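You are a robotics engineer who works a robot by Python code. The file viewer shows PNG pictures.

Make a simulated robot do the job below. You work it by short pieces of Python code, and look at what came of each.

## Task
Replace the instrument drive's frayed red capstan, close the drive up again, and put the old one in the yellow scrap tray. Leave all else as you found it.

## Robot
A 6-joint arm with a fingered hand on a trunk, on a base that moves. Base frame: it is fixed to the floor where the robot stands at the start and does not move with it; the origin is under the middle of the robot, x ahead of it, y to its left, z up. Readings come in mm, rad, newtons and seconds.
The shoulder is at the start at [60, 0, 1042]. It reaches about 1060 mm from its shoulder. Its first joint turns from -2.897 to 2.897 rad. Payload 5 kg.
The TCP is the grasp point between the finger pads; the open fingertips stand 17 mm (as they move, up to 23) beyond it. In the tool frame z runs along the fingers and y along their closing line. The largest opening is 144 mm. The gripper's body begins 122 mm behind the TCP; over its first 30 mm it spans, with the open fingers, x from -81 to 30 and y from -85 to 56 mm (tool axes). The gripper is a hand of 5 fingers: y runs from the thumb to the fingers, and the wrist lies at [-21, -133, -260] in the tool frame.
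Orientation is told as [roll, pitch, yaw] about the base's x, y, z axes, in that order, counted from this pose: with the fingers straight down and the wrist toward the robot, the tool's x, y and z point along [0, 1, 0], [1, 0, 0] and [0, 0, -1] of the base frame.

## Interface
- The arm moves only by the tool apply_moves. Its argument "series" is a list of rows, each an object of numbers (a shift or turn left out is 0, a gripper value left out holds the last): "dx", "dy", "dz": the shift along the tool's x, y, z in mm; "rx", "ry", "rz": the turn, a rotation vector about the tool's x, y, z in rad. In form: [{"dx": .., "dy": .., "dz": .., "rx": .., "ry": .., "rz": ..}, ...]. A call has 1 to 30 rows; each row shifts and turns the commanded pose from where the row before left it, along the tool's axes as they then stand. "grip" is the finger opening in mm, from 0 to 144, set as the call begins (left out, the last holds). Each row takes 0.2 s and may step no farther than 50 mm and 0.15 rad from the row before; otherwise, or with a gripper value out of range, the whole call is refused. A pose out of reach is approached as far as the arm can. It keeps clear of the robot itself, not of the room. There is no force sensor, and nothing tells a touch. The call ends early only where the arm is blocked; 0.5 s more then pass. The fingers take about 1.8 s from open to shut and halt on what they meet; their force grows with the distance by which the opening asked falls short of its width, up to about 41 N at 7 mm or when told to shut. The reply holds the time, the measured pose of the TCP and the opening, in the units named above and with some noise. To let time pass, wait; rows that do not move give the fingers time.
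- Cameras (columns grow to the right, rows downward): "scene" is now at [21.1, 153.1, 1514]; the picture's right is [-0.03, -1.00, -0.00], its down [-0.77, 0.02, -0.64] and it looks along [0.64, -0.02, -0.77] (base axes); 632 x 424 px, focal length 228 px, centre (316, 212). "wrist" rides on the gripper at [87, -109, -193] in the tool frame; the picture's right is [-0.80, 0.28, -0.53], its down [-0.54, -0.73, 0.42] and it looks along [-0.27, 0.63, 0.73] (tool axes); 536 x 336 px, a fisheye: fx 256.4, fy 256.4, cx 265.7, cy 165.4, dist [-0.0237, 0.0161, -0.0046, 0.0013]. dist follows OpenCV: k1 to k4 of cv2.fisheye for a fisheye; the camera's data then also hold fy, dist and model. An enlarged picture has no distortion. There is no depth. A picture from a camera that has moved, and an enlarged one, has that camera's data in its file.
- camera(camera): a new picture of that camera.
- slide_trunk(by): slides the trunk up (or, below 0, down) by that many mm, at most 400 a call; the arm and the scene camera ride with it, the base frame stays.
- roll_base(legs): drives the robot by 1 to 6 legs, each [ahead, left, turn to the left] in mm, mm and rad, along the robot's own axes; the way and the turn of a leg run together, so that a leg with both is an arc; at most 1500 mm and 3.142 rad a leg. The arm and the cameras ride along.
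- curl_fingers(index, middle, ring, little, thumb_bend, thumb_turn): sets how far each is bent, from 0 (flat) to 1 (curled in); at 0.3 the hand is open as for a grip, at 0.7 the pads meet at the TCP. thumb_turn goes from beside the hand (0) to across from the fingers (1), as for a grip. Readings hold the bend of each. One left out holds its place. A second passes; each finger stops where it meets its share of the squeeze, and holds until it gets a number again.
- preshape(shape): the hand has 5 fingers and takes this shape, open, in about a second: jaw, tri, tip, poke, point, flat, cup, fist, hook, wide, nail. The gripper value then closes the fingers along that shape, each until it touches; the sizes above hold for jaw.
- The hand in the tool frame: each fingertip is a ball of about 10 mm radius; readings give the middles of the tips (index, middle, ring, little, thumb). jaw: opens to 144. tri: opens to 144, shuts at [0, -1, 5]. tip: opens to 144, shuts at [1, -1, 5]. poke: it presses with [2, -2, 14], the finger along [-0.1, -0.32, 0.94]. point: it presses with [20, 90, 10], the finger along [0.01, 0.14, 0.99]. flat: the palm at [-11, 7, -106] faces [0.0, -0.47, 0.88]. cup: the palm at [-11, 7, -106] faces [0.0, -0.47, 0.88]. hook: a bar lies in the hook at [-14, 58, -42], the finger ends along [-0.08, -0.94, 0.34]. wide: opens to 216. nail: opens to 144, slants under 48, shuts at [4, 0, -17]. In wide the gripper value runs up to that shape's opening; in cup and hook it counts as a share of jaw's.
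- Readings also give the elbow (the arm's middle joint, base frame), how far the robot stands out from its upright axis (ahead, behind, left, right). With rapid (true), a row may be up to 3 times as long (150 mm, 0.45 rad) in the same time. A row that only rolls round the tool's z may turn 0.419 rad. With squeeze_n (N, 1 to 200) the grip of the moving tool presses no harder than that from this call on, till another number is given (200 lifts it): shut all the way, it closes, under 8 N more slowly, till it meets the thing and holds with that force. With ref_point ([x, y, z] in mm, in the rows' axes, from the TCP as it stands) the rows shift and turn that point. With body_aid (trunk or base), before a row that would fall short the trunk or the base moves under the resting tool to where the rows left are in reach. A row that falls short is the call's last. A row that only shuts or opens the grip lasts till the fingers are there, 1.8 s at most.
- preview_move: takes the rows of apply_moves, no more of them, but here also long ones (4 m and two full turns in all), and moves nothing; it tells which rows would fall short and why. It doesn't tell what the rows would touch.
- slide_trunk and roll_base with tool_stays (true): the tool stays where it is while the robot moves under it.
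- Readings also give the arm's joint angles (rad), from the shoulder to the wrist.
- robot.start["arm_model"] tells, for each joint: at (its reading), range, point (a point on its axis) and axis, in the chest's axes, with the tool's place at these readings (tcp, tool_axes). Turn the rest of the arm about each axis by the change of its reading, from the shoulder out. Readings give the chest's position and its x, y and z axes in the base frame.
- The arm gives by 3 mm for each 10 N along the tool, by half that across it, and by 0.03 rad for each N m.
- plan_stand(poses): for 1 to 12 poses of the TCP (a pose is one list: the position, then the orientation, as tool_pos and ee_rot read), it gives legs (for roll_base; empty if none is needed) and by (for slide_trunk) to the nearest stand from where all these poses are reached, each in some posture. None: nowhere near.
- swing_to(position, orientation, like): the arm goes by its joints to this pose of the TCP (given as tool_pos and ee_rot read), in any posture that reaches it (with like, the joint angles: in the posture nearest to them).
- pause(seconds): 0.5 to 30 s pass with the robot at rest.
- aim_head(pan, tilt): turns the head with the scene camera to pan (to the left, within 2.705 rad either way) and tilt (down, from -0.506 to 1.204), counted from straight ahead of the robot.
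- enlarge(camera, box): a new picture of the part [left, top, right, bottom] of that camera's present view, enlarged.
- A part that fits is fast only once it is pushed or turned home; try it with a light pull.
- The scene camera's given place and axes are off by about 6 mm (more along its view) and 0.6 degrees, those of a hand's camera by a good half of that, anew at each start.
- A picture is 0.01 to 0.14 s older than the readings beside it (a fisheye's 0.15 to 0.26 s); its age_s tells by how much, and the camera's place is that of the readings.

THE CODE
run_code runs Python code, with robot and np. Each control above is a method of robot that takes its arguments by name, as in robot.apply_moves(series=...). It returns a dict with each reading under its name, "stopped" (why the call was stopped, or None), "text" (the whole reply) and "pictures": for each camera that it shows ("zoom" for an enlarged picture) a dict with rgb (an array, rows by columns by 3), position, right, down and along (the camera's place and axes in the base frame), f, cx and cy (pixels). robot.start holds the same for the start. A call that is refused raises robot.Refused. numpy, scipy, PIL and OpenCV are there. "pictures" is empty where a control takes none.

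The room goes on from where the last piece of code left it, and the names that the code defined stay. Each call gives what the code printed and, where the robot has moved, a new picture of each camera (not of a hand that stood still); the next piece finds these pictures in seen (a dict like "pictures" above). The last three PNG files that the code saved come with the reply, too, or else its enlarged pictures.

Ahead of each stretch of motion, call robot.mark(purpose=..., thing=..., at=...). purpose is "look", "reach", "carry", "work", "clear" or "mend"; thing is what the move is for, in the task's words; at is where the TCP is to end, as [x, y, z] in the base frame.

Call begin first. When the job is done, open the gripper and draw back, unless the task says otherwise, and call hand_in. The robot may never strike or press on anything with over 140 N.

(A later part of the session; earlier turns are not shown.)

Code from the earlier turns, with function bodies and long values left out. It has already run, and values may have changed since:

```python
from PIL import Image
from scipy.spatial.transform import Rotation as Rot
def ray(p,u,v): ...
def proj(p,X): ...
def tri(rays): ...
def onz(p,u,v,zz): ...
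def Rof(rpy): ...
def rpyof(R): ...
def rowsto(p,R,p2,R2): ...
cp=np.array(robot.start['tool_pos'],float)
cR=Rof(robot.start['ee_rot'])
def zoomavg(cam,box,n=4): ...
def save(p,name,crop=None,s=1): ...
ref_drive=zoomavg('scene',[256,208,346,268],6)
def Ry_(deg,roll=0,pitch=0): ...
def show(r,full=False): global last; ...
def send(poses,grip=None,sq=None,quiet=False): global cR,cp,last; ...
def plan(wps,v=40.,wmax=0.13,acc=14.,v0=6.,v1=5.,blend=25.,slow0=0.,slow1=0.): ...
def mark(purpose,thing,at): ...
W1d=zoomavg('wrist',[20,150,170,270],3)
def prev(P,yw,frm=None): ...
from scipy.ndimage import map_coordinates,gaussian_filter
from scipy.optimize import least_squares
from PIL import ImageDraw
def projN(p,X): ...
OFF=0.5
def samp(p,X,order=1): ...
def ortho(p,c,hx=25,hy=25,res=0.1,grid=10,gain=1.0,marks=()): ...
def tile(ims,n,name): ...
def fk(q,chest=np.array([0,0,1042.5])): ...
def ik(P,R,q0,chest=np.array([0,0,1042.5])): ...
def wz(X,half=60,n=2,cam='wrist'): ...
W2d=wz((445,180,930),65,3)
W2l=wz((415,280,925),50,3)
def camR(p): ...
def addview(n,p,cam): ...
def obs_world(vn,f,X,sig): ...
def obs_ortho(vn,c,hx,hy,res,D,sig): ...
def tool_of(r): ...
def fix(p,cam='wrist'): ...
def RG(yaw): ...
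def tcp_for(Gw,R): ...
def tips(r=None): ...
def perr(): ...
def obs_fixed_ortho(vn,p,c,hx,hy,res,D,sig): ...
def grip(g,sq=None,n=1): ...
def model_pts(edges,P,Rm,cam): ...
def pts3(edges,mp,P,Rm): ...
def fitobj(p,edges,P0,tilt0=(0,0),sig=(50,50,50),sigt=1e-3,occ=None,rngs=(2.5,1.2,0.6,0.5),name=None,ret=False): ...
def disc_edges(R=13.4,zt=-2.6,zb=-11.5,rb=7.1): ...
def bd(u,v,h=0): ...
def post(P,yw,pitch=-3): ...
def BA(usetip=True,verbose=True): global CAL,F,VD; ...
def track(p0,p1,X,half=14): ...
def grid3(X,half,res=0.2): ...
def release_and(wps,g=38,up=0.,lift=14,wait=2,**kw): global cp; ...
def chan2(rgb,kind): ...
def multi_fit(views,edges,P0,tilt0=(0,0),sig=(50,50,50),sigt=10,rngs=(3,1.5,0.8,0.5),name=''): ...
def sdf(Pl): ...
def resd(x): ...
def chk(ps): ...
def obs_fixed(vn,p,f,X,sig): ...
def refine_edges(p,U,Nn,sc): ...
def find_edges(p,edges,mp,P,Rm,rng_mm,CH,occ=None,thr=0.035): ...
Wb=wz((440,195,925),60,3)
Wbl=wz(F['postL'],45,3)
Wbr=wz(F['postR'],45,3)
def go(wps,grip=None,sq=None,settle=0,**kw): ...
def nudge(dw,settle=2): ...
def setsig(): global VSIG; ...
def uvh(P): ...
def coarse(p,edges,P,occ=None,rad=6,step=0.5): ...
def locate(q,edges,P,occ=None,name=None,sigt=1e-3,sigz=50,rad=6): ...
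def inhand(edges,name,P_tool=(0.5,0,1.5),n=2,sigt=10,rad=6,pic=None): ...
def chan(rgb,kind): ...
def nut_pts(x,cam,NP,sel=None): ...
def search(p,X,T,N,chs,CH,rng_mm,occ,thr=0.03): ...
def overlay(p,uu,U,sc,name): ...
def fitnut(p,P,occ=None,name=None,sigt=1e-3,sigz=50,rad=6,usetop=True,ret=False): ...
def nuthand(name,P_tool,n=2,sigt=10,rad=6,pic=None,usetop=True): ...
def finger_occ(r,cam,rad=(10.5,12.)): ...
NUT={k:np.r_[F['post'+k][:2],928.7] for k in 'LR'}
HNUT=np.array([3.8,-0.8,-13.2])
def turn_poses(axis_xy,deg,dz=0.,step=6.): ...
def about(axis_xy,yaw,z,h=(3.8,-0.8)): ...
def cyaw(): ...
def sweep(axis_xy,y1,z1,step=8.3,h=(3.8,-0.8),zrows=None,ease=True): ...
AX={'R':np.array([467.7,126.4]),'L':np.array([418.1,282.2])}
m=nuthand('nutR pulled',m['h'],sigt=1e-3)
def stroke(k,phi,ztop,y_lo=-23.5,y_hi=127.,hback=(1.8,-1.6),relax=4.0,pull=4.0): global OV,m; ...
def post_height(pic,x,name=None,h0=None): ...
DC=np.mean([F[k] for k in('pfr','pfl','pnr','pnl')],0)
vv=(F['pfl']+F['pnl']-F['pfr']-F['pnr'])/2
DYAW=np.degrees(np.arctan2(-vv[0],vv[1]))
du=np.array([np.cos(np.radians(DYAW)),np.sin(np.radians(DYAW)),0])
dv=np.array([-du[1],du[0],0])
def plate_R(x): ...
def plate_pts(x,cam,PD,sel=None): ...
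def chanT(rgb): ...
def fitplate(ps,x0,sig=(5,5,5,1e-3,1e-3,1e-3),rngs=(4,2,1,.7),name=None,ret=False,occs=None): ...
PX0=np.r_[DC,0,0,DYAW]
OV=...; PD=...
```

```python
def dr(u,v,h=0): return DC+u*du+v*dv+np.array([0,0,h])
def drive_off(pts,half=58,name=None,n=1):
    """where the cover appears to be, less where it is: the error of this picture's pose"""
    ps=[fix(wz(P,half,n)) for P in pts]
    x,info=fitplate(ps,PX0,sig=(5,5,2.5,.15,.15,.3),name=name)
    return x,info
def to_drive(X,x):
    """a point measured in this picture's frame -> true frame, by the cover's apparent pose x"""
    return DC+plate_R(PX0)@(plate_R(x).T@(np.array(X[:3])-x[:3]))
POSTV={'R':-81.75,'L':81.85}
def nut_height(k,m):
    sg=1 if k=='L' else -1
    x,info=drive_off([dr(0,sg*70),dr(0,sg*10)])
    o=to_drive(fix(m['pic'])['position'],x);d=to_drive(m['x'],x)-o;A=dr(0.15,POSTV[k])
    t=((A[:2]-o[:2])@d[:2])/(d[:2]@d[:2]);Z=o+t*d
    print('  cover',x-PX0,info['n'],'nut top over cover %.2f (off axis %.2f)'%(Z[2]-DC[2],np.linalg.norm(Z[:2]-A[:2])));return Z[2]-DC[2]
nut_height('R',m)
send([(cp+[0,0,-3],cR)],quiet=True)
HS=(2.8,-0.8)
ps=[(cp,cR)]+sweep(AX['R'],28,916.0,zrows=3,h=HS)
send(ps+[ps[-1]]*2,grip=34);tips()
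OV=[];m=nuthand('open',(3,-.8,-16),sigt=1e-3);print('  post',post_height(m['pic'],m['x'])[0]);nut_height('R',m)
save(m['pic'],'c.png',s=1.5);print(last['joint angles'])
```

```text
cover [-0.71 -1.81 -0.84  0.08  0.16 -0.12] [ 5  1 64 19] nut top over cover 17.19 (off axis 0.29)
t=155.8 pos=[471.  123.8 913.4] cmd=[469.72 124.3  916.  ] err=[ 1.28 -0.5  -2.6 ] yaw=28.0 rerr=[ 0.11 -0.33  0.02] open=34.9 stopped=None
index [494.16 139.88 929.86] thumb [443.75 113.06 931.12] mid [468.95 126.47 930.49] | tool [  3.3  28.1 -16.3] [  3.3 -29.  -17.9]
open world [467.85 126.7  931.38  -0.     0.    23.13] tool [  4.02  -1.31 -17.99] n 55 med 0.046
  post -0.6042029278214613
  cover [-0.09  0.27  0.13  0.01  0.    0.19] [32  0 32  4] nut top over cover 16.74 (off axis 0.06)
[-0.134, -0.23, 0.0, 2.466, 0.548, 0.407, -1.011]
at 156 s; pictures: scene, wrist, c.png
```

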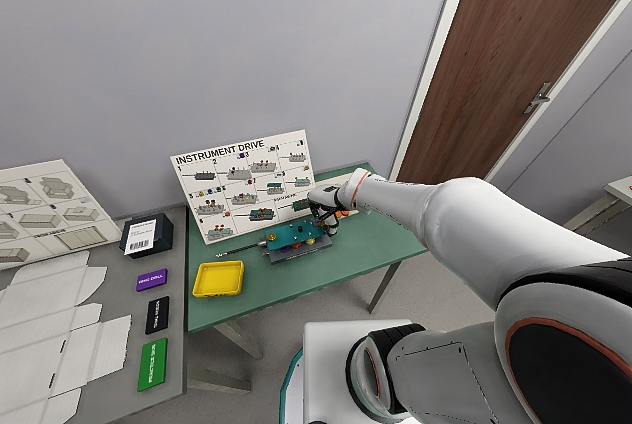

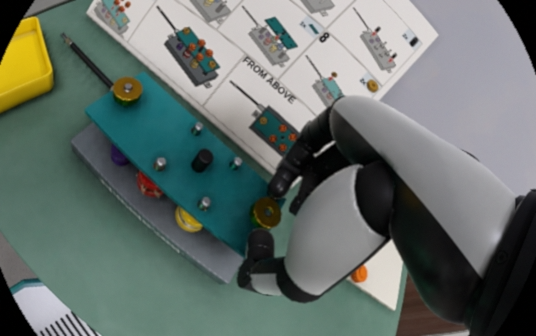

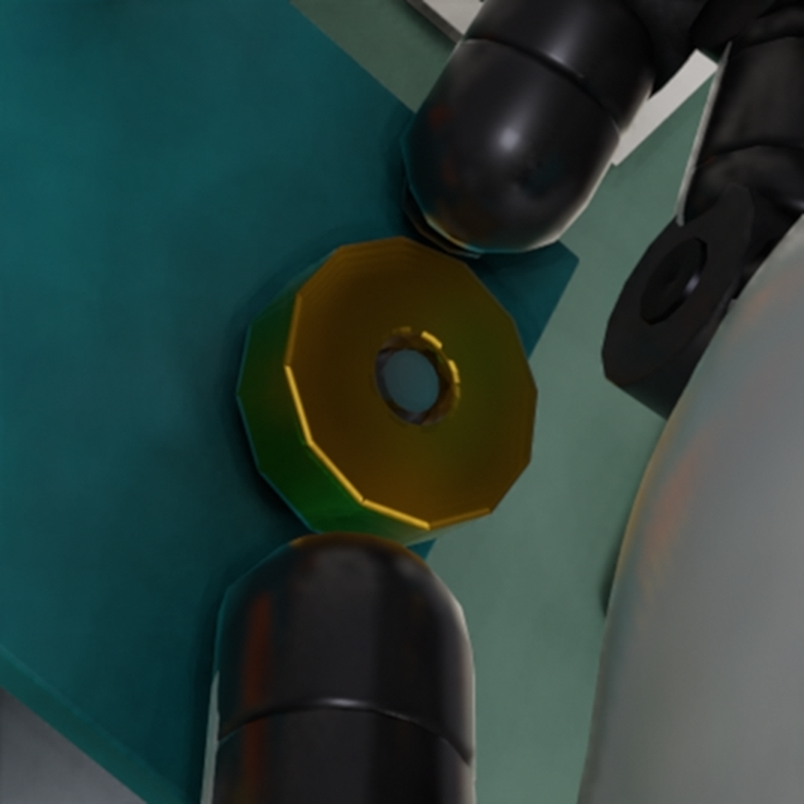

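```python
def roll_poses(c0,R,cycles,sign=1,d=22.8,c=28.5,al=50,dz=0.):
    """c0: hand centred on the nut; sign 1 = anticlockwise from above"""
    A=np.radians(np.linspace(-al,al,6));ae=d*np.sin(A[-1]);pts=[(-ae*0.5,0),(-ae-1.5,-2)]
    for k in range(cycles):
        pts+=[(d*np.sin(a),d*np.cos(a)-c) for a in A]+[(ae+3,0)]
        pts+=[(-d*np.sin(a),c-d*np.cos(a)) for a in A]+[(-ae-3,0)]
    pts+=[(-ae*0.5,0),(0,0)];n=len(pts)
    return [(c0+R@np.array([sign*a,b,0])+[0,0,dz*(i+1)/n],R) for i,(a,b) in enumerate(pts)]
c0=cp+cR@np.array([0.3,-0.7,0])+[0,0,1.5]
ps=roll_poses(c0,cR,1,dz=0.5);chk(ps)
send(ps+[ps[-1]]*2);tips()
OV=[];m=nuthand('rolled',(3,-.8,-17),sigt=1e-3);print('  post',post_height(m['pic'],m['x'],'post')[0]);nut_height('R',m)
save(m['pic'],'c.png',s=1.5)
```

```text
rows 18 q4max 2.51 q6min 0.39 maxstep [0.03 0.04 0.   0.04 0.03 0.03 0.07] end [-0.14 -0.24  0.    2.46  0.51  0.42 -0.97]
t=159.9 pos=[469.6 122.7 915.7] cmd=[468.96 124.24 918.  ] err=[ 0.64 -1.54 -2.3 ] yaw=28.2 rerr=[-0.2  -0.11  0.19] open=34.1 stopped=None
index [491.78 137.84 931.39] thumb [443.29 112.09 933.89] mid [467.54 124.96 932.64] | tool [  2.8  26.7 -15.7] [  3.  -28.2 -18.2]
rolled world [468.05 127.83 931.63  -0.     0.    -0.6 ] tool [  5.19   1.06 -15.96] n 60 med 0.039
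  post -0.6291361984370951
  cover [0.18 1.46 0.43 0.06 0.02 0.13] [32  0 33  4] nut top over cover 16.79 (off axis 0.05)
at 160 s; pictures: scene, wrist, c.png
```

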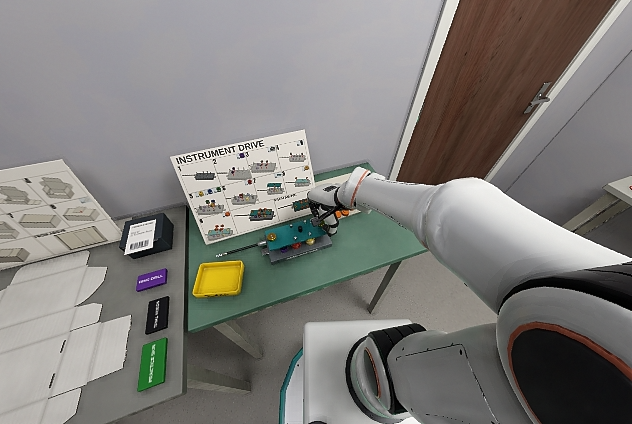

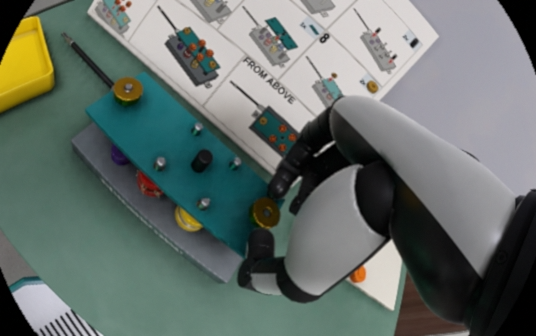

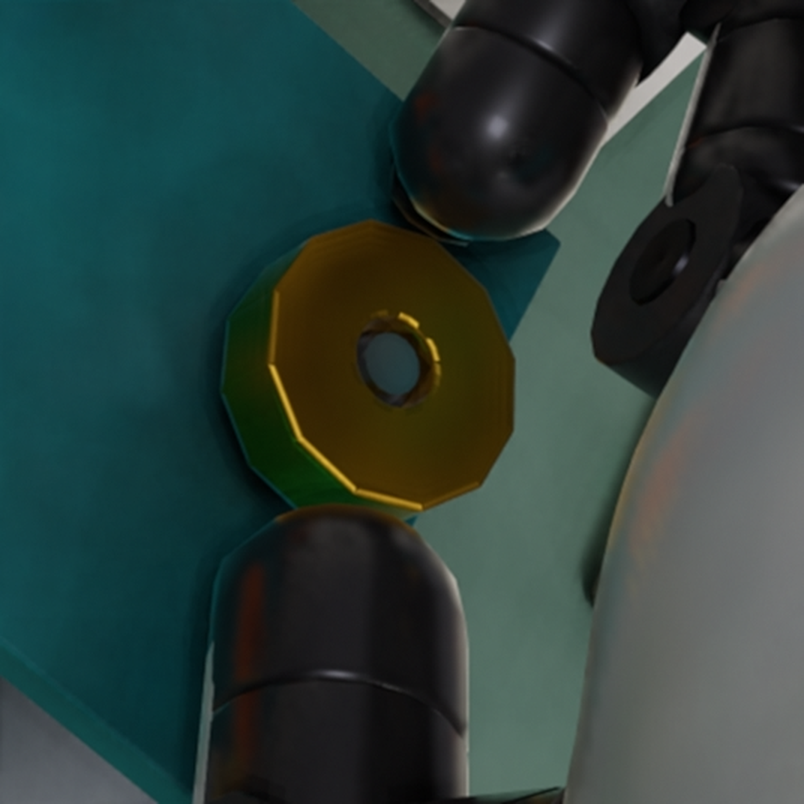

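```python
f=np.array(last['fingertips']);cc=(f[0,1]-f[4,1])/2;mid=(f[0]+f[4])/2
c0=cp+cR@np.array([(m['h'][0]-mid[0]-0.5)*0.6,(m['h'][1]-mid[1])*0.6,0])+[0,0,-0.5]
ps=roll_poses(c0,cR,1,d=19.3,c=cc,al=52,dz=0.5)
send(ps+[ps[-1]]*2);tips()
OV=[];m=nuthand('rolled',(3,-.8,-17),sigt=1e-3);print('  post',post_height(m['pic'],m['x'],'post')[0]);nut_height('R',m)
save(m['pic'],'c.png',s=1.5)
```

```text
t=164.0 pos=[471.  124.2 914.6] cmd=[469.42 125.7  918.  ] err=[ 1.58 -1.5  -3.4 ] yaw=28.2 rerr=[-0.2  -0.11  0.19] open=33.0 stopped=None
index [493.18 139.34 930.29] thumb [444.69 113.59 932.79] mid [468.94 126.46 931.54] | tool [  2.8  26.7 -15.7] [  3.  -28.2 -18.2]
rolled world [466.85 127.44 931.76   0.     0.    -3.55] tool [  4.74  -2.13 -17.18] n 53 med 0.046
  post -0.9028399268385101
  cover [-0.54  1.1  -0.11  0.06  0.02 -0.02] [34  0 32  4] nut top over cover 17.09 (off axis 0.03)
at 164 s; pictures: scene, wrist, c.png
```

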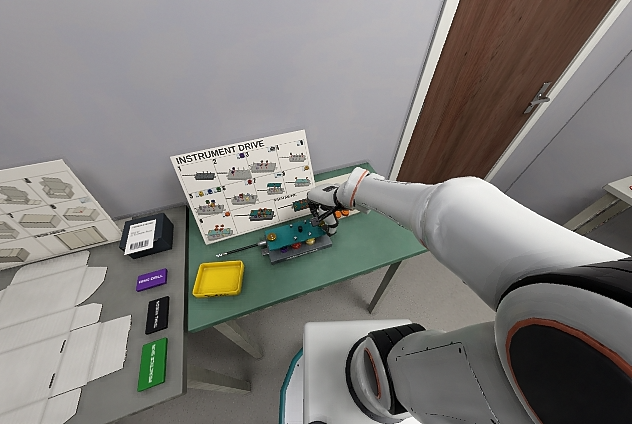

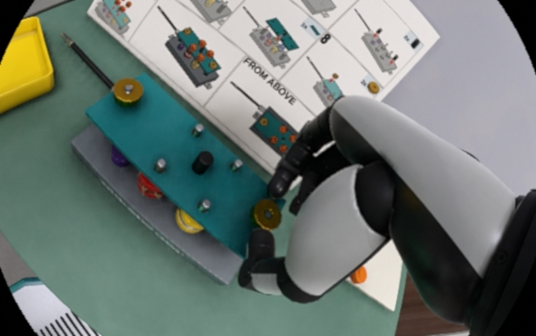

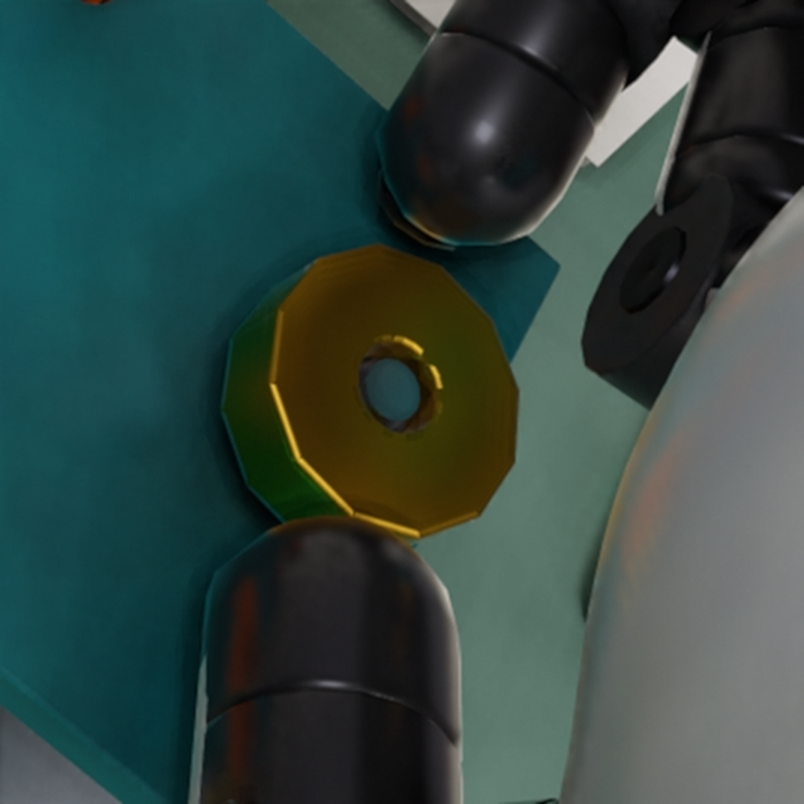

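```python
def roll_poses(c0,R,cycles,sign=1,d=17.,c=27.5,dz=0.):
    prof=[(-62,24.),(-45,d+1),(-22,d),(0,d),(22,d),(45,d+1),(62,24.)]
    arc=[(r*np.sin(np.radians(a)),r*np.cos(np.radians(a))-c) for a,r in prof];ae=arc[-1][0]
    pts=[(-ae*0.45,1),(-ae-1,-3)]
    for k in range(cycles): pts+=arc+[(-a,-b) for a,b in arc]
    pts+=[(-ae,2),(-ae*0.45,0),(0,0)];n=len(pts)
    return [(c0+R@np.array([sign*a,b,0])+[0,0,dz*(i+1)/n],R) for i,(a,b) in enumerate(pts)]
def sendlong(ps,grip=None):
    for i in range(0,len(ps),30): r=send(ps[i:i+30],grip=grip if i==0 else None,quiet=i+30<len(ps))
    return r
def recentre(m,hz=-17.3,g=0.6):
    f=np.array(last['fingertips']);mid=(f[0]+f[4])/2
    return cp+cR@np.array([(m['h'][0]-mid[0]-0.5)*g,(m['h'][1]-mid[1])*g,(m['h'][2]-hz)*g]),(f[0,1]-f[4,1])/2
c0,cc=recentre(m)
ps=roll_poses(c0,cR,1,d=17,c=cc,dz=0.5);chk(ps)
send(ps+[ps[-1]]*2);tips()
OV=[];m=nuthand('rolled',(3,-.8,-17),sigt=1e-3);print('  post',post_height(m['pic'],m['x'],'post')[0]);nut_height('R',m)
save(m['pic'],'c.png',s=1.5)
```

```text
rows 19 q4max 2.52 q6min 0.38 maxstep [0.04 0.1  0.   0.08 0.03 0.03 0.08] end [-0.15 -0.24  0.    2.46  0.5   0.42 -0.96]
t=168.3 pos=[469.8 126.1 914.3] cmd=[468.31 126.02 918.43] err=[ 1.49  0.08 -4.13] yaw=28.2 rerr=[-0.2  -0.11  0.19] open=32.5 stopped=None
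index [491.98 141.24 929.99] thumb [443.49 115.49 932.49] mid [467.74 128.36 931.24] | tool [  2.8  26.7 -15.7] [  3.  -28.2 -18.2]
rolled world [466.87 126.99 930.56   0.     0.   -11.29] tool [  2.1   -2.16 -16.27] n 49 med 0.054
  post -1.532188524520052
  cover [-0.81  0.74 -1.45  0.09  0.03 -0.03] [34  0 31  4] nut top over cover 17.67 (off axis 0.00)
at 168 s; pictures: scene, wrist, c.png
```

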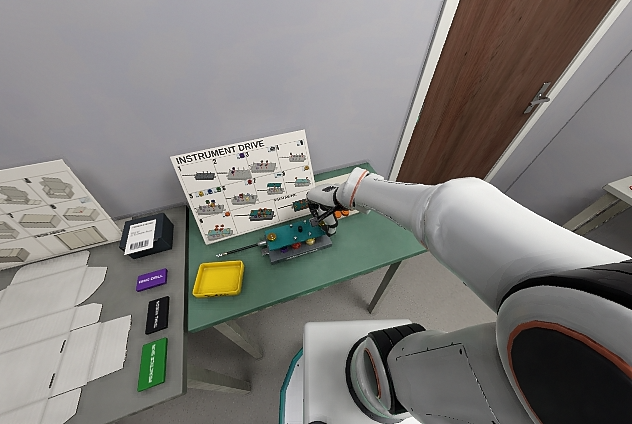

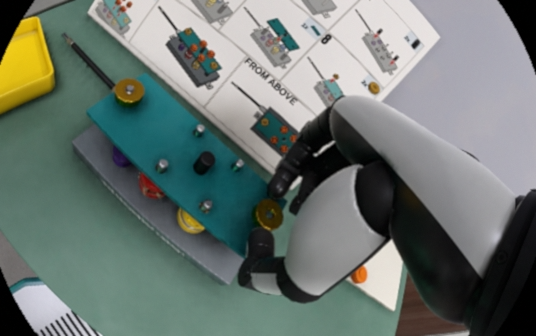

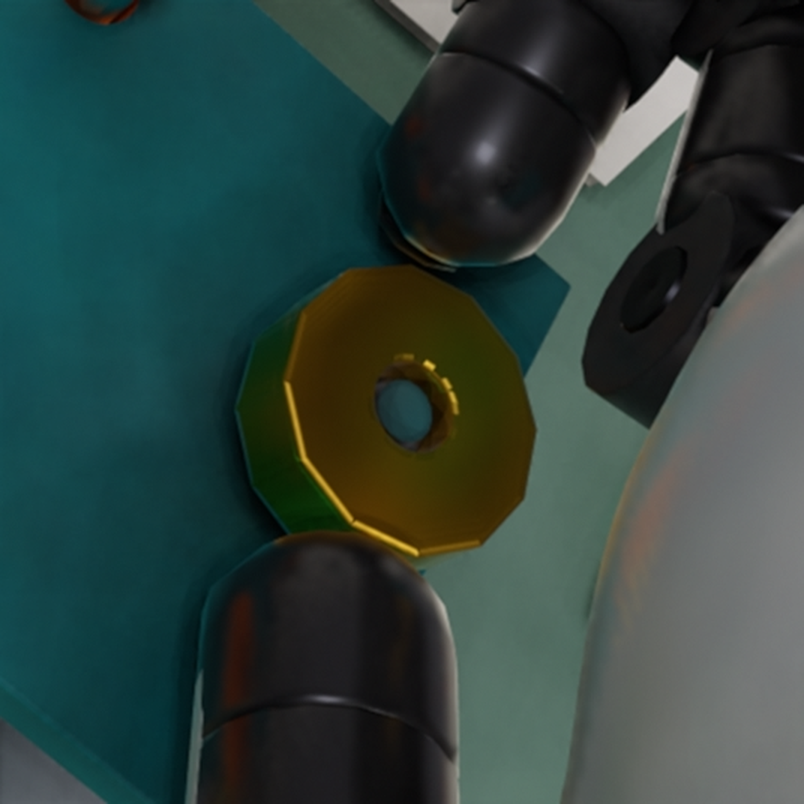

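```python
def spin(k,cycles,sign=1,d=17.,hz=-17.3,rate=0.6):
    global m,OV
    c0,cc=recentre(m,hz)
    ps=roll_poses(c0,cR,cycles,sign=sign,d=d,c=cc,dz=sign*rate*cycles)
    sendlong(ps+[ps[-1]]*2);tips()
    OV=[];m=nuthand('rolled',(3,-.8,hz),sigt=1e-3);h=nut_height(k,m)
    save(m['pic'],'c.png',s=1.5);return h
spin('R',3)
```

```text
t=178.8 pos=[469.2 124.2 914.5] cmd=[467.93 124.93 919.61] err=[ 1.27 -0.73 -5.11] yaw=28.0 rerr=[-0.15 -0.08  0.02] open=33.0 stopped=None
index [491.43 139.26 930.19] thumb [443.18 113.7  932.09] mid [467.31 126.48 931.14] | tool [  2.8  26.7 -15.7] [  2.9 -27.9 -17.6]
rolled world [466.52 125.94 933.3    0.     0.    20.38] tool [  2.74  -1.55 -18.8 ] n 50 med 0.063
  cover [-1.28 -0.11  0.12  0.15  0.05  0.13] [34  0 32  3] nut top over cover 18.86 (off axis 0.26)
at 179 s; pictures: scene, wrist, c.png
```

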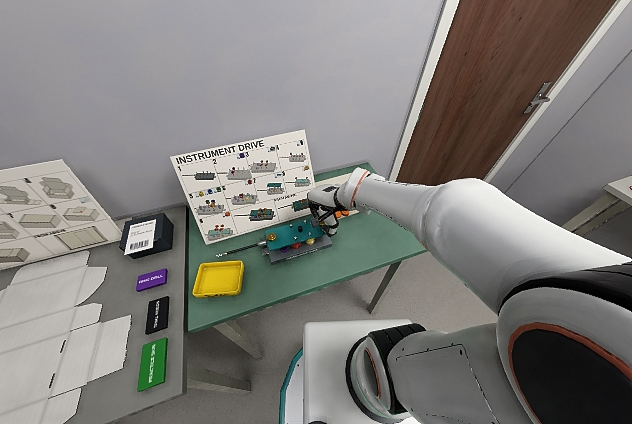

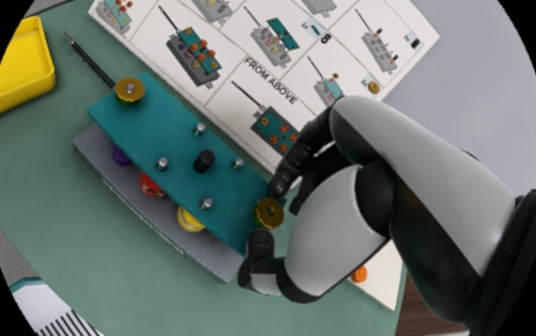

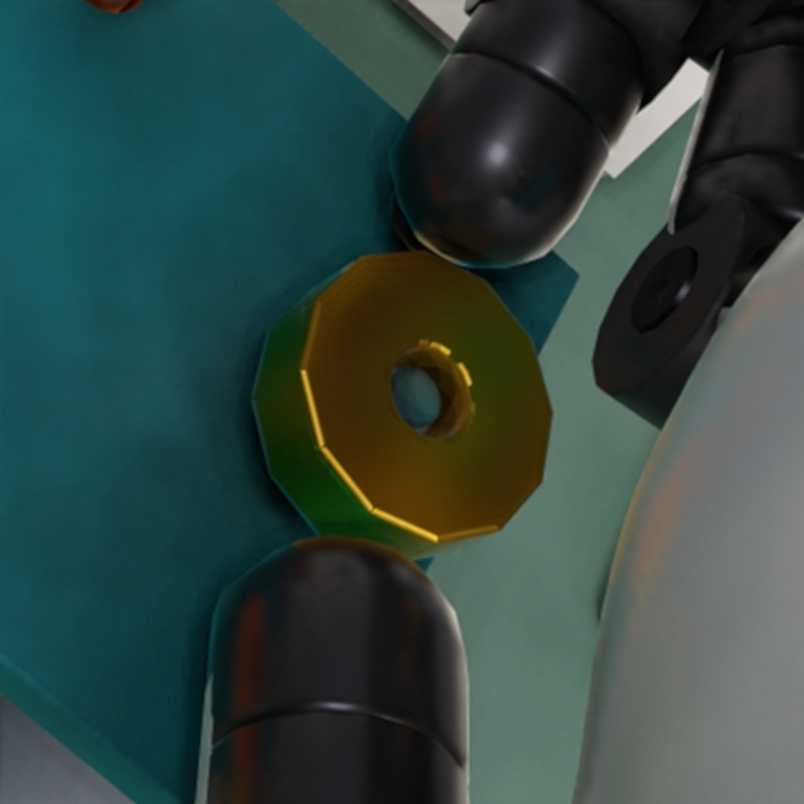

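```python
print(last['text'])
nudge(cR@(m['h']-np.array([3.6,-1.0,-13.6])),settle=1)
grip(0,15)
OV=[];m=nuthand('gripped',HNUT,sigt=5);h0=nut_height('R',m)
go([(cp+[0,0,4.5],cR)],v=1.5,v0=1.5,v1=1.5,settle=2);tips()
m=nuthand('pulled',m['h'],sigt=5);h1=nut_height('R',m)
save(m['pic'],'c.png',s=1.5);tile(OV,2,'b.png')
```

```text
t: 178.8
tool_pos: [469.2, 124.2, 914.5]
ee_rot: [-0.003, 0.0, 0.489]
opening: 33.0
shape: nail
bend: [0.71, 0.93, 0.95, 0.96, 0.48, 1.0]
fingertips: [[2.8, 26.7, -15.7], [-13.7, -4.8, -66.9], [-34.5, -10.0, -77.9], [-52.6, -11.6, -87.8], [2.9, -27.9, -17.6]]
joint angles: [-0.141, -0.236, 0.0, 2.466, 0.52, 0.414, -0.983]
elbow: [13.7, -5.7, 1395.7]
joints allow a turn about the tool's z of: [0.0, -1.92]
trunk travel left (down, up): [-451.0, 139.0]
robot x, y, heading: [0.6, -1.0, 0.003]
stands out: [547.0, 319.0, 319.0, 319.0]
chest position: [0.5, 1.0, 1042.2]
chest axes: [[1.0, 0.0, -0.0003], [0.0, 1.0, -0.0006], [0.0003, 0.0006, 1.0]]
head pan, tilt: [-0.031, 0.874]
t=179.5 pos=[468.4 123.4 919.5] cmd=[467.84 123.91 924.81] err=[ 0.56 -0.51 -5.31] yaw=28.0 rerr=[-0.15 -0.08  0.02] open=33.0 stopped=None
t=180.8 pos=[469.6 123.8 919.4] cmd=[467.84 123.91 924.81] err=[ 1.76 -0.11 -5.41] yaw=28.0 rerr=[-0.15 -0.08  0.02] open=21.6 stopped=None
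index [485.81 136.33 935.39] thumb [448.71 117.28 939.29] mid [467.26 126.81 937.34] | tool [  3.4  20.2 -16. ] [  4.  -21.5 -19.9]
gripped world [466.79 126.5  935.87   2.16  -4.01 -10.82] tool [  3.65  -1.21 -16.48] n 35 med 0.025
  cover [ 0.22  0.53  1.64 -0.01 -0.02 -0.1 ] [35  0 33  2] nut top over cover 18.50 (off axis 0.44)
t=182.0 pos=[469.2 123.4 922.3] cmd=[467.84 123.91 929.31] err=[ 1.36 -0.51 -7.01] yaw=28.1 rerr=[-0.13 -0.    0.07] open=20.0 stopped=None
index [485.42 135.94 938.27] thumb [447.31 117.32 940.21] mid [466.36 126.63 939.24] | tool [  3.4  20.2 -16. ] [  4.9 -22.2 -17.9]
pulled world [466.04 126.27 935.29   0.44  -5.14  18.53] tool [  4.    -1.45 -13.  ] n 37 med 0.028
  cover [-0.26  0.44 -0.61 -0.03 -0.01  0.01] [38  0 32  1] nut top over cover 19.60 (off axis 0.70)
at 182 s; pictures: scene, wrist, c.png, b.png
```

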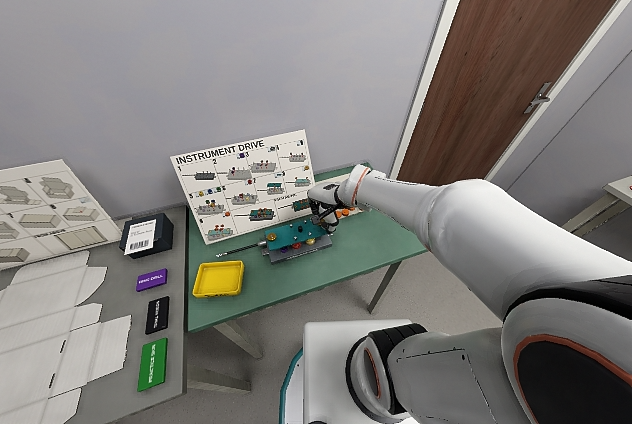

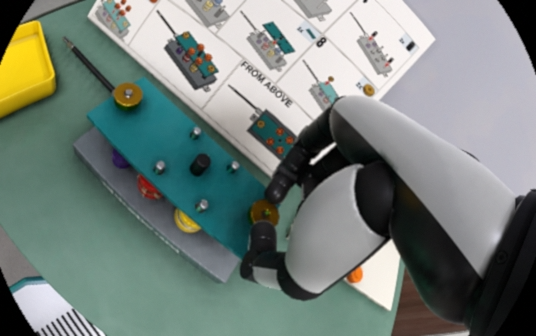

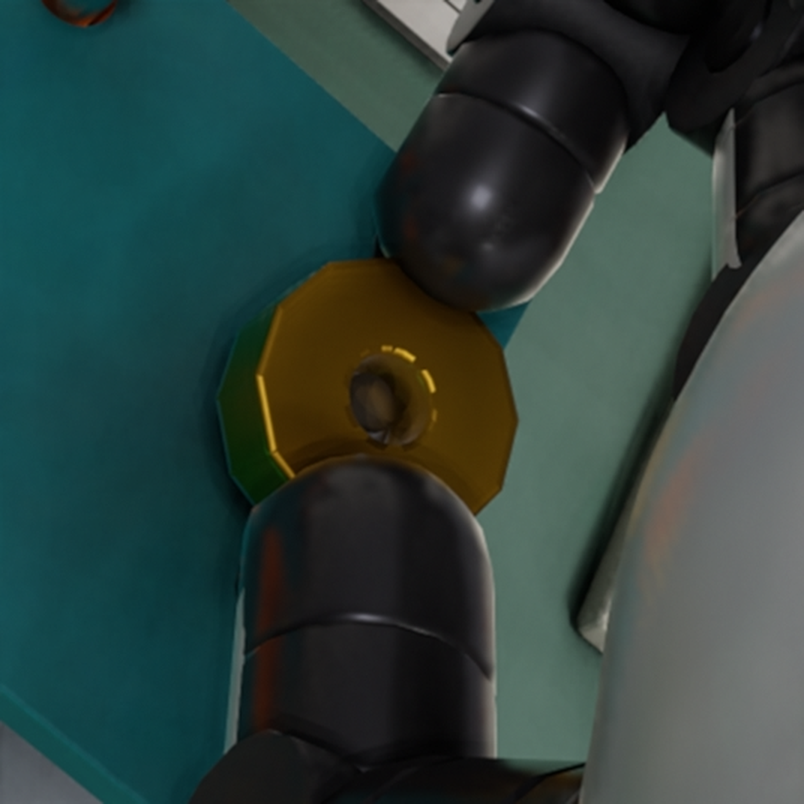

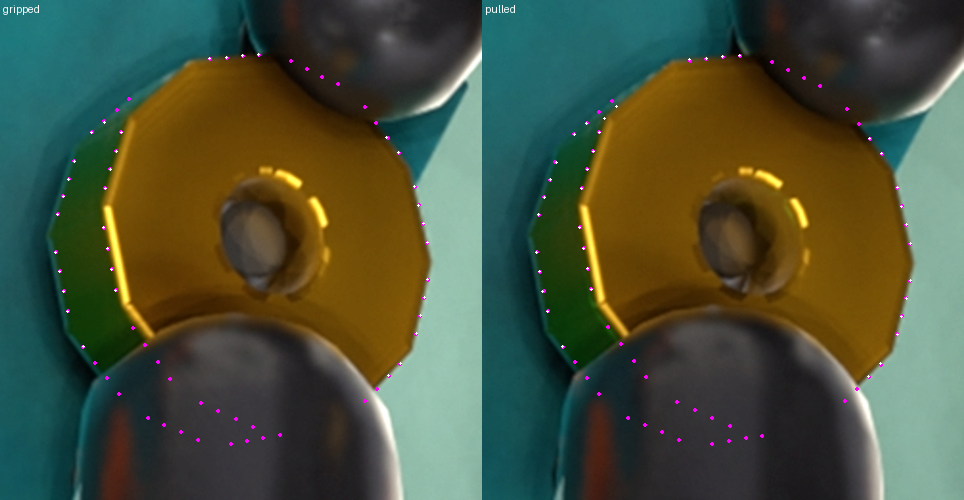

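```python
import re,json
def cmd_est(n=12):
    """commanded TCP from previews (fingertips are given to 1 mm, so average over small shifts)"""
    f=np.array(last['fingertips']);out=[];rng=np.random.default_rng(0)
    for k in range(n):
        d=rng.uniform(-1,1,3);t=robot.preview_move(series=[dict(dx=float(d[0]),dy=float(d[1]),dz=float(d[2]))])['text']
        T=np.array(json.loads(t.split('(base frame):')[1].strip().split('\n')[0]))
        out.append((T-(f+d)@cR.T).mean(0))
    return np.mean(out,0)
print(cmd_est(),cp,last['tool_pos'])
print(robot.preview_move(series=[dict(dz=0.)])['text'])
```

```text
[468.52 123.03 923.32] [467.84 123.91 929.31] [469.2, 123.4, 922.3]
every row is in reach
fingertips at the last pose, as now bent (base frame): [[484.0, 136.0, 939.0], [472.0, 111.0, 1006.0], [480.0, 90.0, 1016.0], [487.0, 74.0, 1023.0], [447.0, 116.0, 941.0]]
at 182 s; pictures: scene, wrist
```

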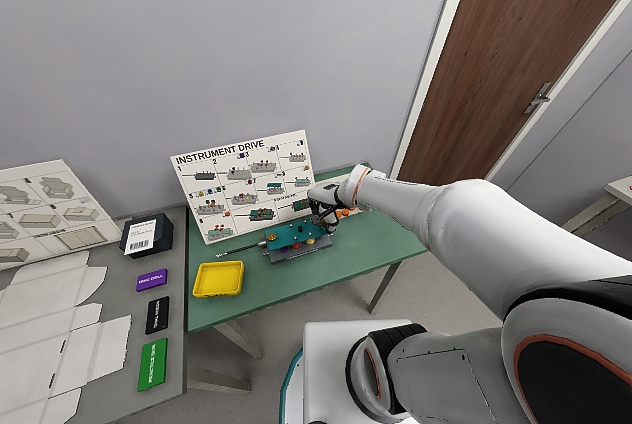

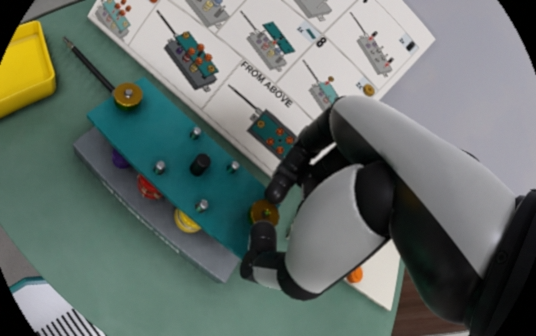

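```python
def sync(n=12):
    global cp
    e=cmd_est(n);print('  sync',e-cp);cp=e
sync()
def tilt_about(P,rv_deg):
    Q=Rot.from_rotvec(np.radians(rv_deg)).as_matrix();return P+Q@(cp-P),Q@cR
Pn=cp+cR@m['h']+[0,0,-6]
p2,R2=tilt_about(Pn,[-1.2,3.5,0])
go([(p2+[0,0,1.5],R2),(p2+[0,0,6],R2)],v=2,v0=1.5,v1=2,wmax=0.035,settle=2);tips();print(cmd_est()-cp)
OV=[];m=nuthand('pulled',m['h'],sigt=5);h1=nut_height('R',m)
save(m['pic'],'c.png',s=1.5);tile(OV,1,'b.png')
```

```text
sync [ 0.67 -0.89 -5.99]
t=183.5 pos=[468.7 122.6 929.2] cmd=[468.08 122.88 929.2 ] err=[ 0.62 -0.28 -0.  ] yaw=28.1 rerr=[-0.25  0.08  0.07] open=19.5 stopped=None
index [485.88 135.49 943.84] thumb [447.97 116.95 948.58] mid [466.93 126.22 946.21] | tool [  3.4  20.2 -16. ] [  4.9 -22.2 -17.9]
[ 0.1  -0.06 -0.07]
pulled world [466.55 126.92 942.68  -0.8   -2.26  18.19] tool [  4.91  -0.76 -13.42] n 38 med 0.034
  cover [-0.64  4.07 -0.36  0.1   0.03  0.17] [38  0 33  4] nut top over cover 28.73 (off axis 3.54)
at 184 s; pictures: scene, wrist, c.png, b.png
```

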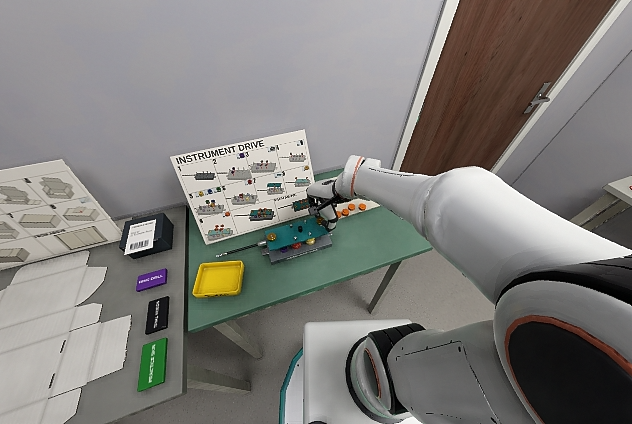

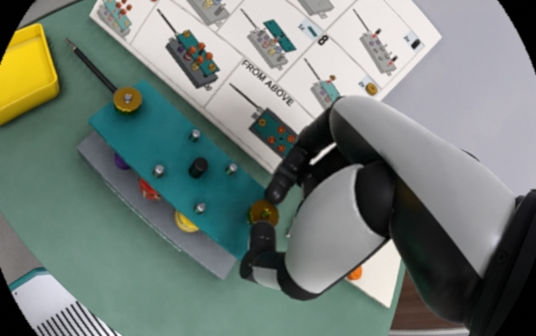

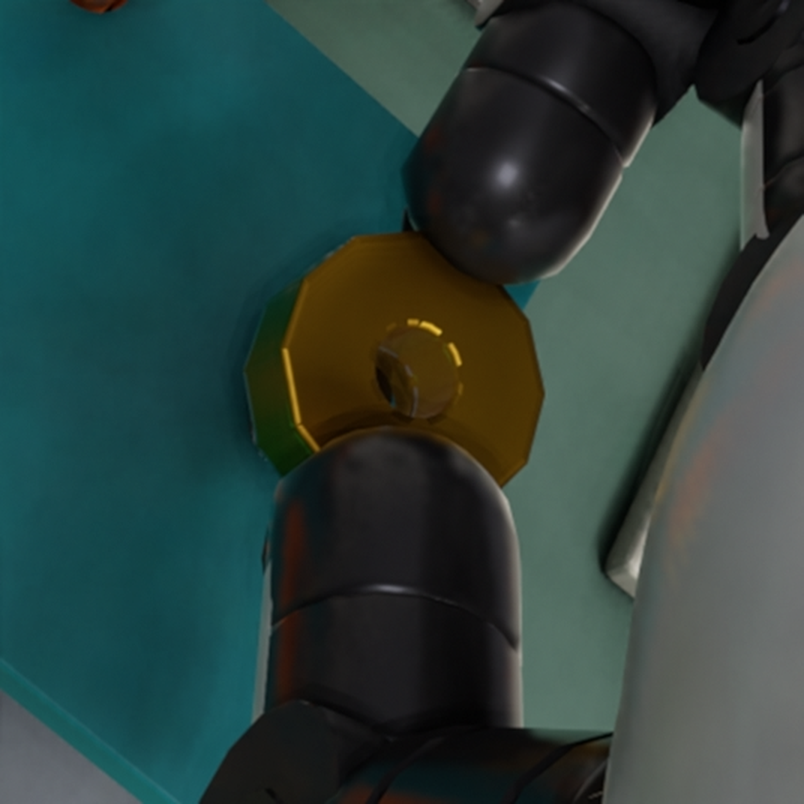

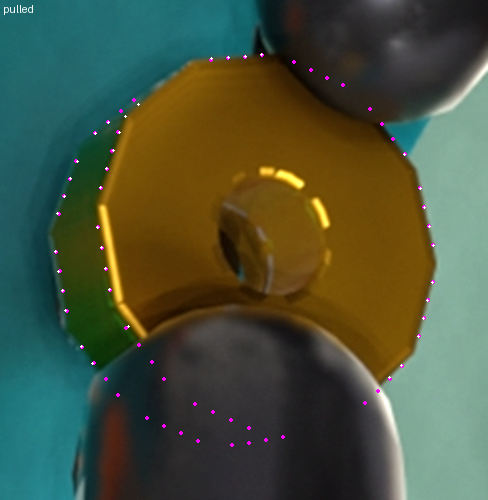

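```python
H=m['h'].copy();R=Rot.from_euler('z',np.radians(10)).as_matrix()@cR
tgt=bd(14,163,16.5)-R@H
mark('carry','right brass nut to the white board',tgt)
r=go([(cp+[0,0,20],cR),(np.r_[tgt[:2]+[-15,20],945.],R),(tgt+[0,0,45],R),(tgt,R)],v=32,acc=9,v0=3,slow0=4,v1=3,slow1=3,blend=20,settle=2);tips();sync()
OV=[];m=nuthand('nutR set',H,usetop=False);print(uvh(m['x']));save(m['pic'],'a.png',s=1.5);tile(OV,1,'b.png')
Sn2=zoomavg('scene',[290,190,380,250],4);save(Sn2,'c.png',s=2)
```

```text
t=187.8 pos=[604.4 -76.7 860.3] cmd=[603.25 -77.26 859.77] err=[1.15 0.56 0.53] yaw=37.9 rerr=[-0.29  0.08 -0.08] open=19.4 stopped=None
index [618.18 -61.41 875.28] thumb [584.96 -85.8  879.7 ] mid [601.57 -73.61 877.49] | tool [  3.7  19.2 -16.3] [  4.9 -22.2 -17.9]
  sync [ 0.25 -0.15  0.04]
nutR set world [599.72 -72.88 873.38  -1.19  -3.18  -1.62] tool [  5.98  -2.23 -12.92] n 27 med 0.029
[ 13.56 162.25  16.62]
at 188 s; pictures: scene, wrist, a.png, b.png, c.png
```

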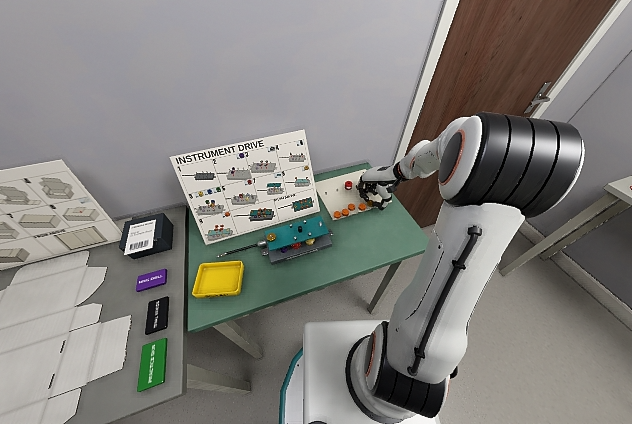

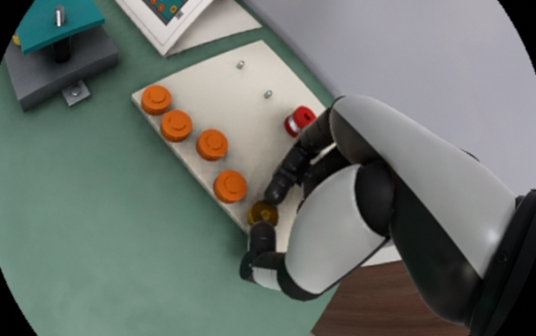

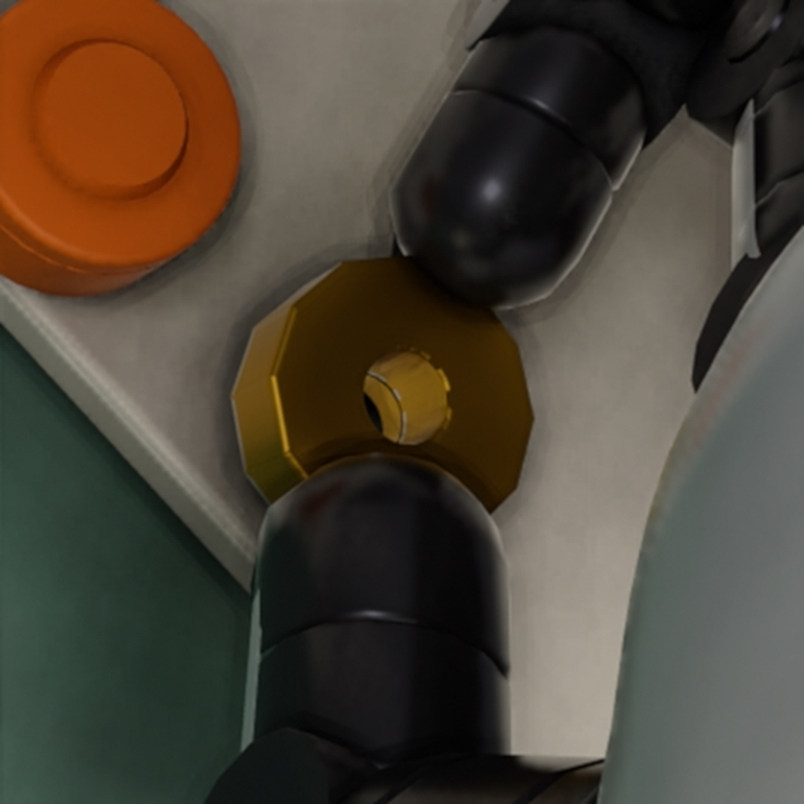

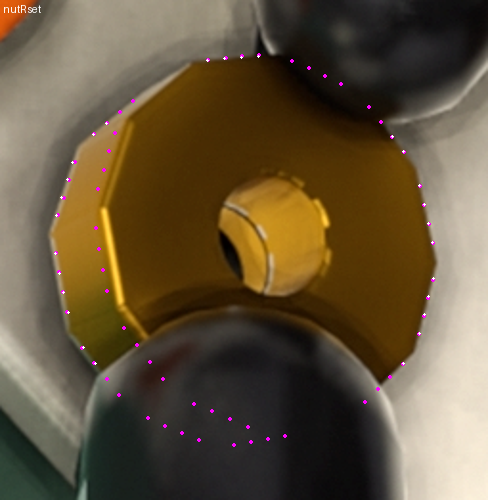

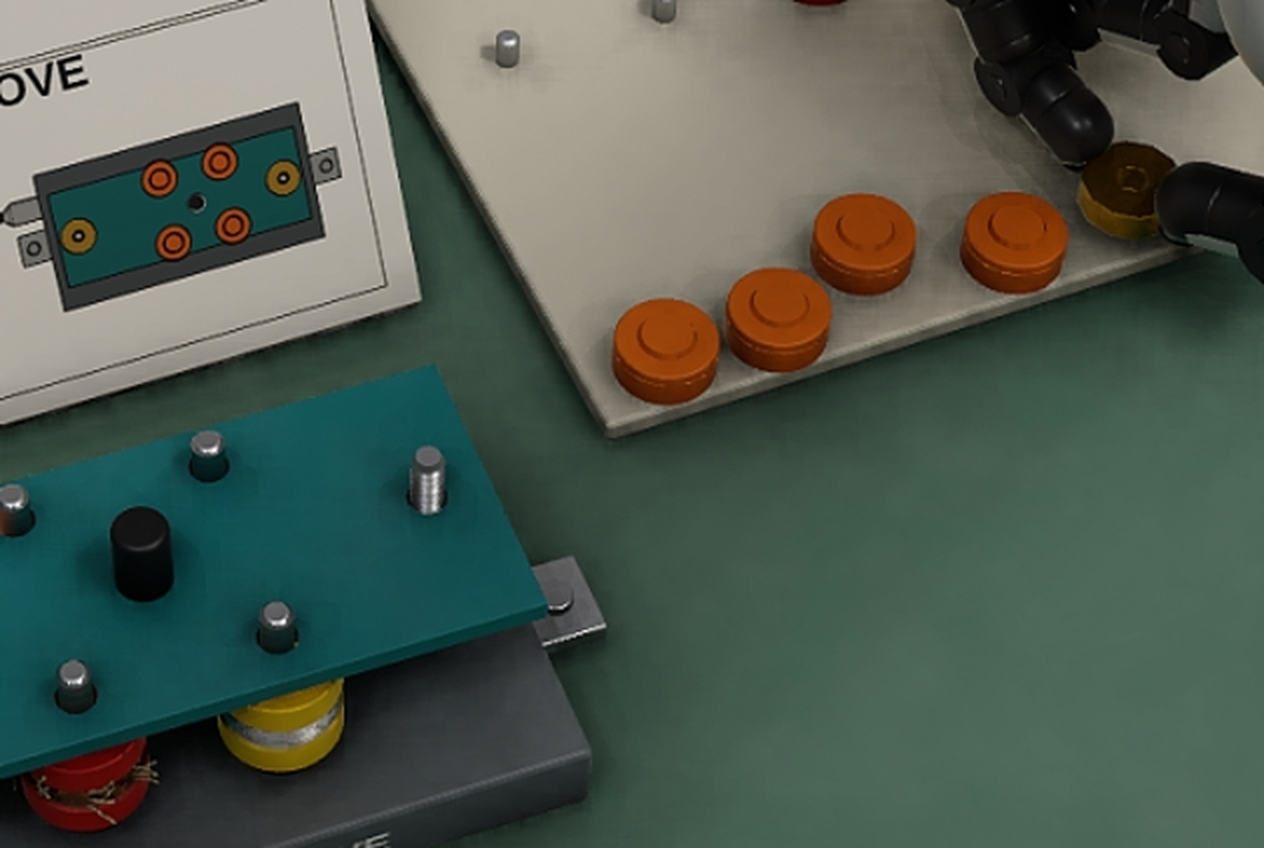

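```python
send([(cp+[0,0,-1.5],cR),(cp+[0,0,-3.0],cR),(cp+[0,0,-3.0],cR),(cp+[0,0,-3.0],cR)]);tips()
OV=[];m=nuthand('nutR set',m['h'],usetop=False);print(uvh(m['x']))
```

```text
t=188.7 pos=[604.1 -77.6 859.1] cmd=[603.5  -77.41 856.81] err=[ 0.6  -0.19  2.29] yaw=37.9 rerr=[-0.24  0.19 -0.14] open=20.1 stopped=None
index [617.93 -62.34 874.07] thumb [584.68 -86.7  878.53] mid [601.31 -74.52 876.3 ] | tool [  3.7  19.2 -16.3] [  4.9 -22.2 -17.9]
nutR set world [599.84 -73.59 874.46  -0.47  -0.8   -2.3 ] tool [  5.91  -1.96 -15.21] n 29 med 0.036
[ 13.44 162.96  17.69]
at 189 s; pictures: scene, wrist, 579_zoom.png, 580_zoom.png
```

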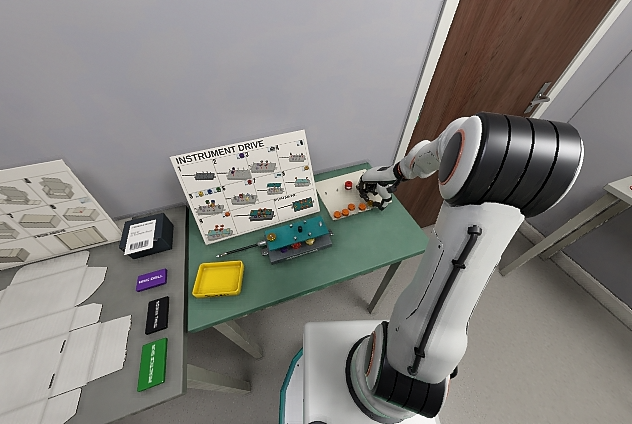

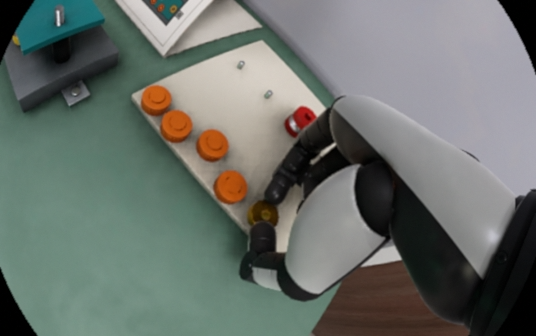

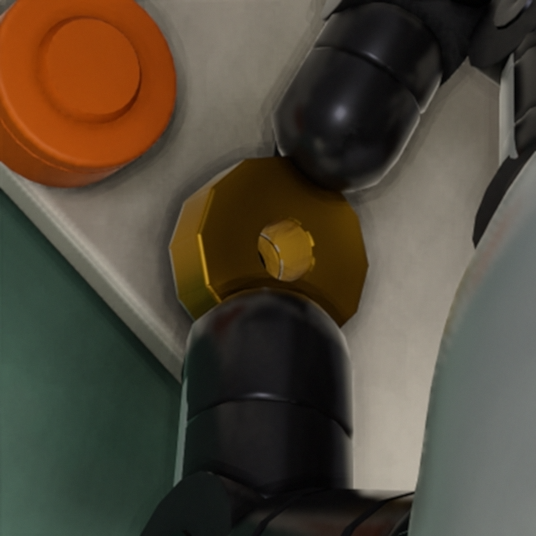

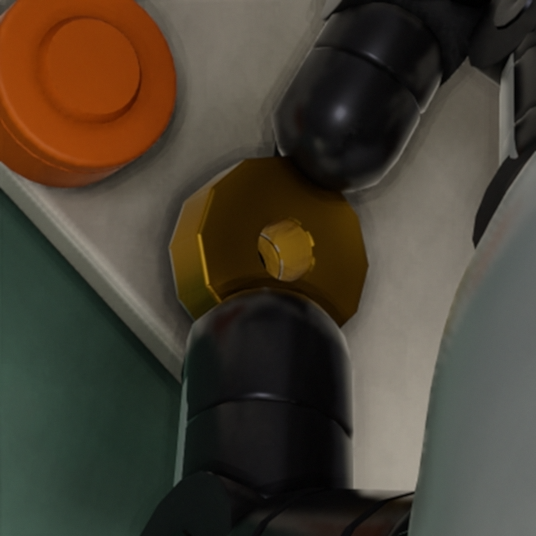

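```python
mark('clear','right brass nut on the white board',cp+[0,0,40])
release_and([(cp+[0,0,42],cR)],up=2.2,v1=14)
PIC_nR=wz(bd(13,163,10),45,2);save(PIC_nR,'c.png',s=1.3)
R=Ry_(2.6);tgt=NUT['L']-R@HNUT
mark('reach','left brass nut',tgt)
wps=[(np.array([565,10,958.]),Ry_(36)),(np.r_[tgt[:2]+[8,-30],958.],Ry_(10)),(tgt+[0,0,30],R),(tgt+[0,0,1.0],R)];chk(plan(wps,v=40,v0=14))
r=go(wps,v=40,v0=14,v1=3.5,slow1=4,blend=20,settle=2);tips();sync()
OV=[];m=nuthand('nutL open',HNUT+[0,0,1],sigt=1e-3);save(m['pic'],'a.png',s=1.5);print(post_height(m['pic'],m['x']));nut_height('L',m)
```

```text
t=190.4 pos=[602.  -76.1 897.3] cmd=[603.5  -77.41 898.81] err=[-1.5   1.31 -1.51] yaw=38.0 rerr=[-0.14 -0.02  0.03] open=38.0 stopped=None
rows 14 q4max 2.40 q6min 0.46 maxstep [0.15 0.09 0.   0.08 0.32 0.1  0.46] end [-0.84 -0.13  0.    2.37 -1.04  0.7   1.26]
t=194.7 pos=[419.4 278.6 916. ] cmd=[419.13 278.53 916.5 ] err=[ 0.27  0.07 -0.5 ] yaw=2.6 rerr=[ 0.17 -0.05 -0.02] open=38.0 stopped=None
index [447.61 283.13 932.04] thumb [388.72 279.37 933.78] mid [418.16 281.25 932.91] | tool [  3.3  28.4 -16. ] [  2.2 -30.6 -17.8]
  sync [ 0.43  0.18 -0.51]
nutL open world [418.67 281.88 929.77   0.     0.    17.43] tool [  3.35  -0.56 -13.76] n 57 med 0.056
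(np.float64(2.3627335847562563), np.float64(0.0722472694743463))
  cover [ 0.61 -0.31  1.02 -0.3  -0.1  -0.17] [15 24 12  7] nut top over cover 14.56 (off axis 0.26)
at 195 s; pictures: scene, wrist, c.png, a.png
```

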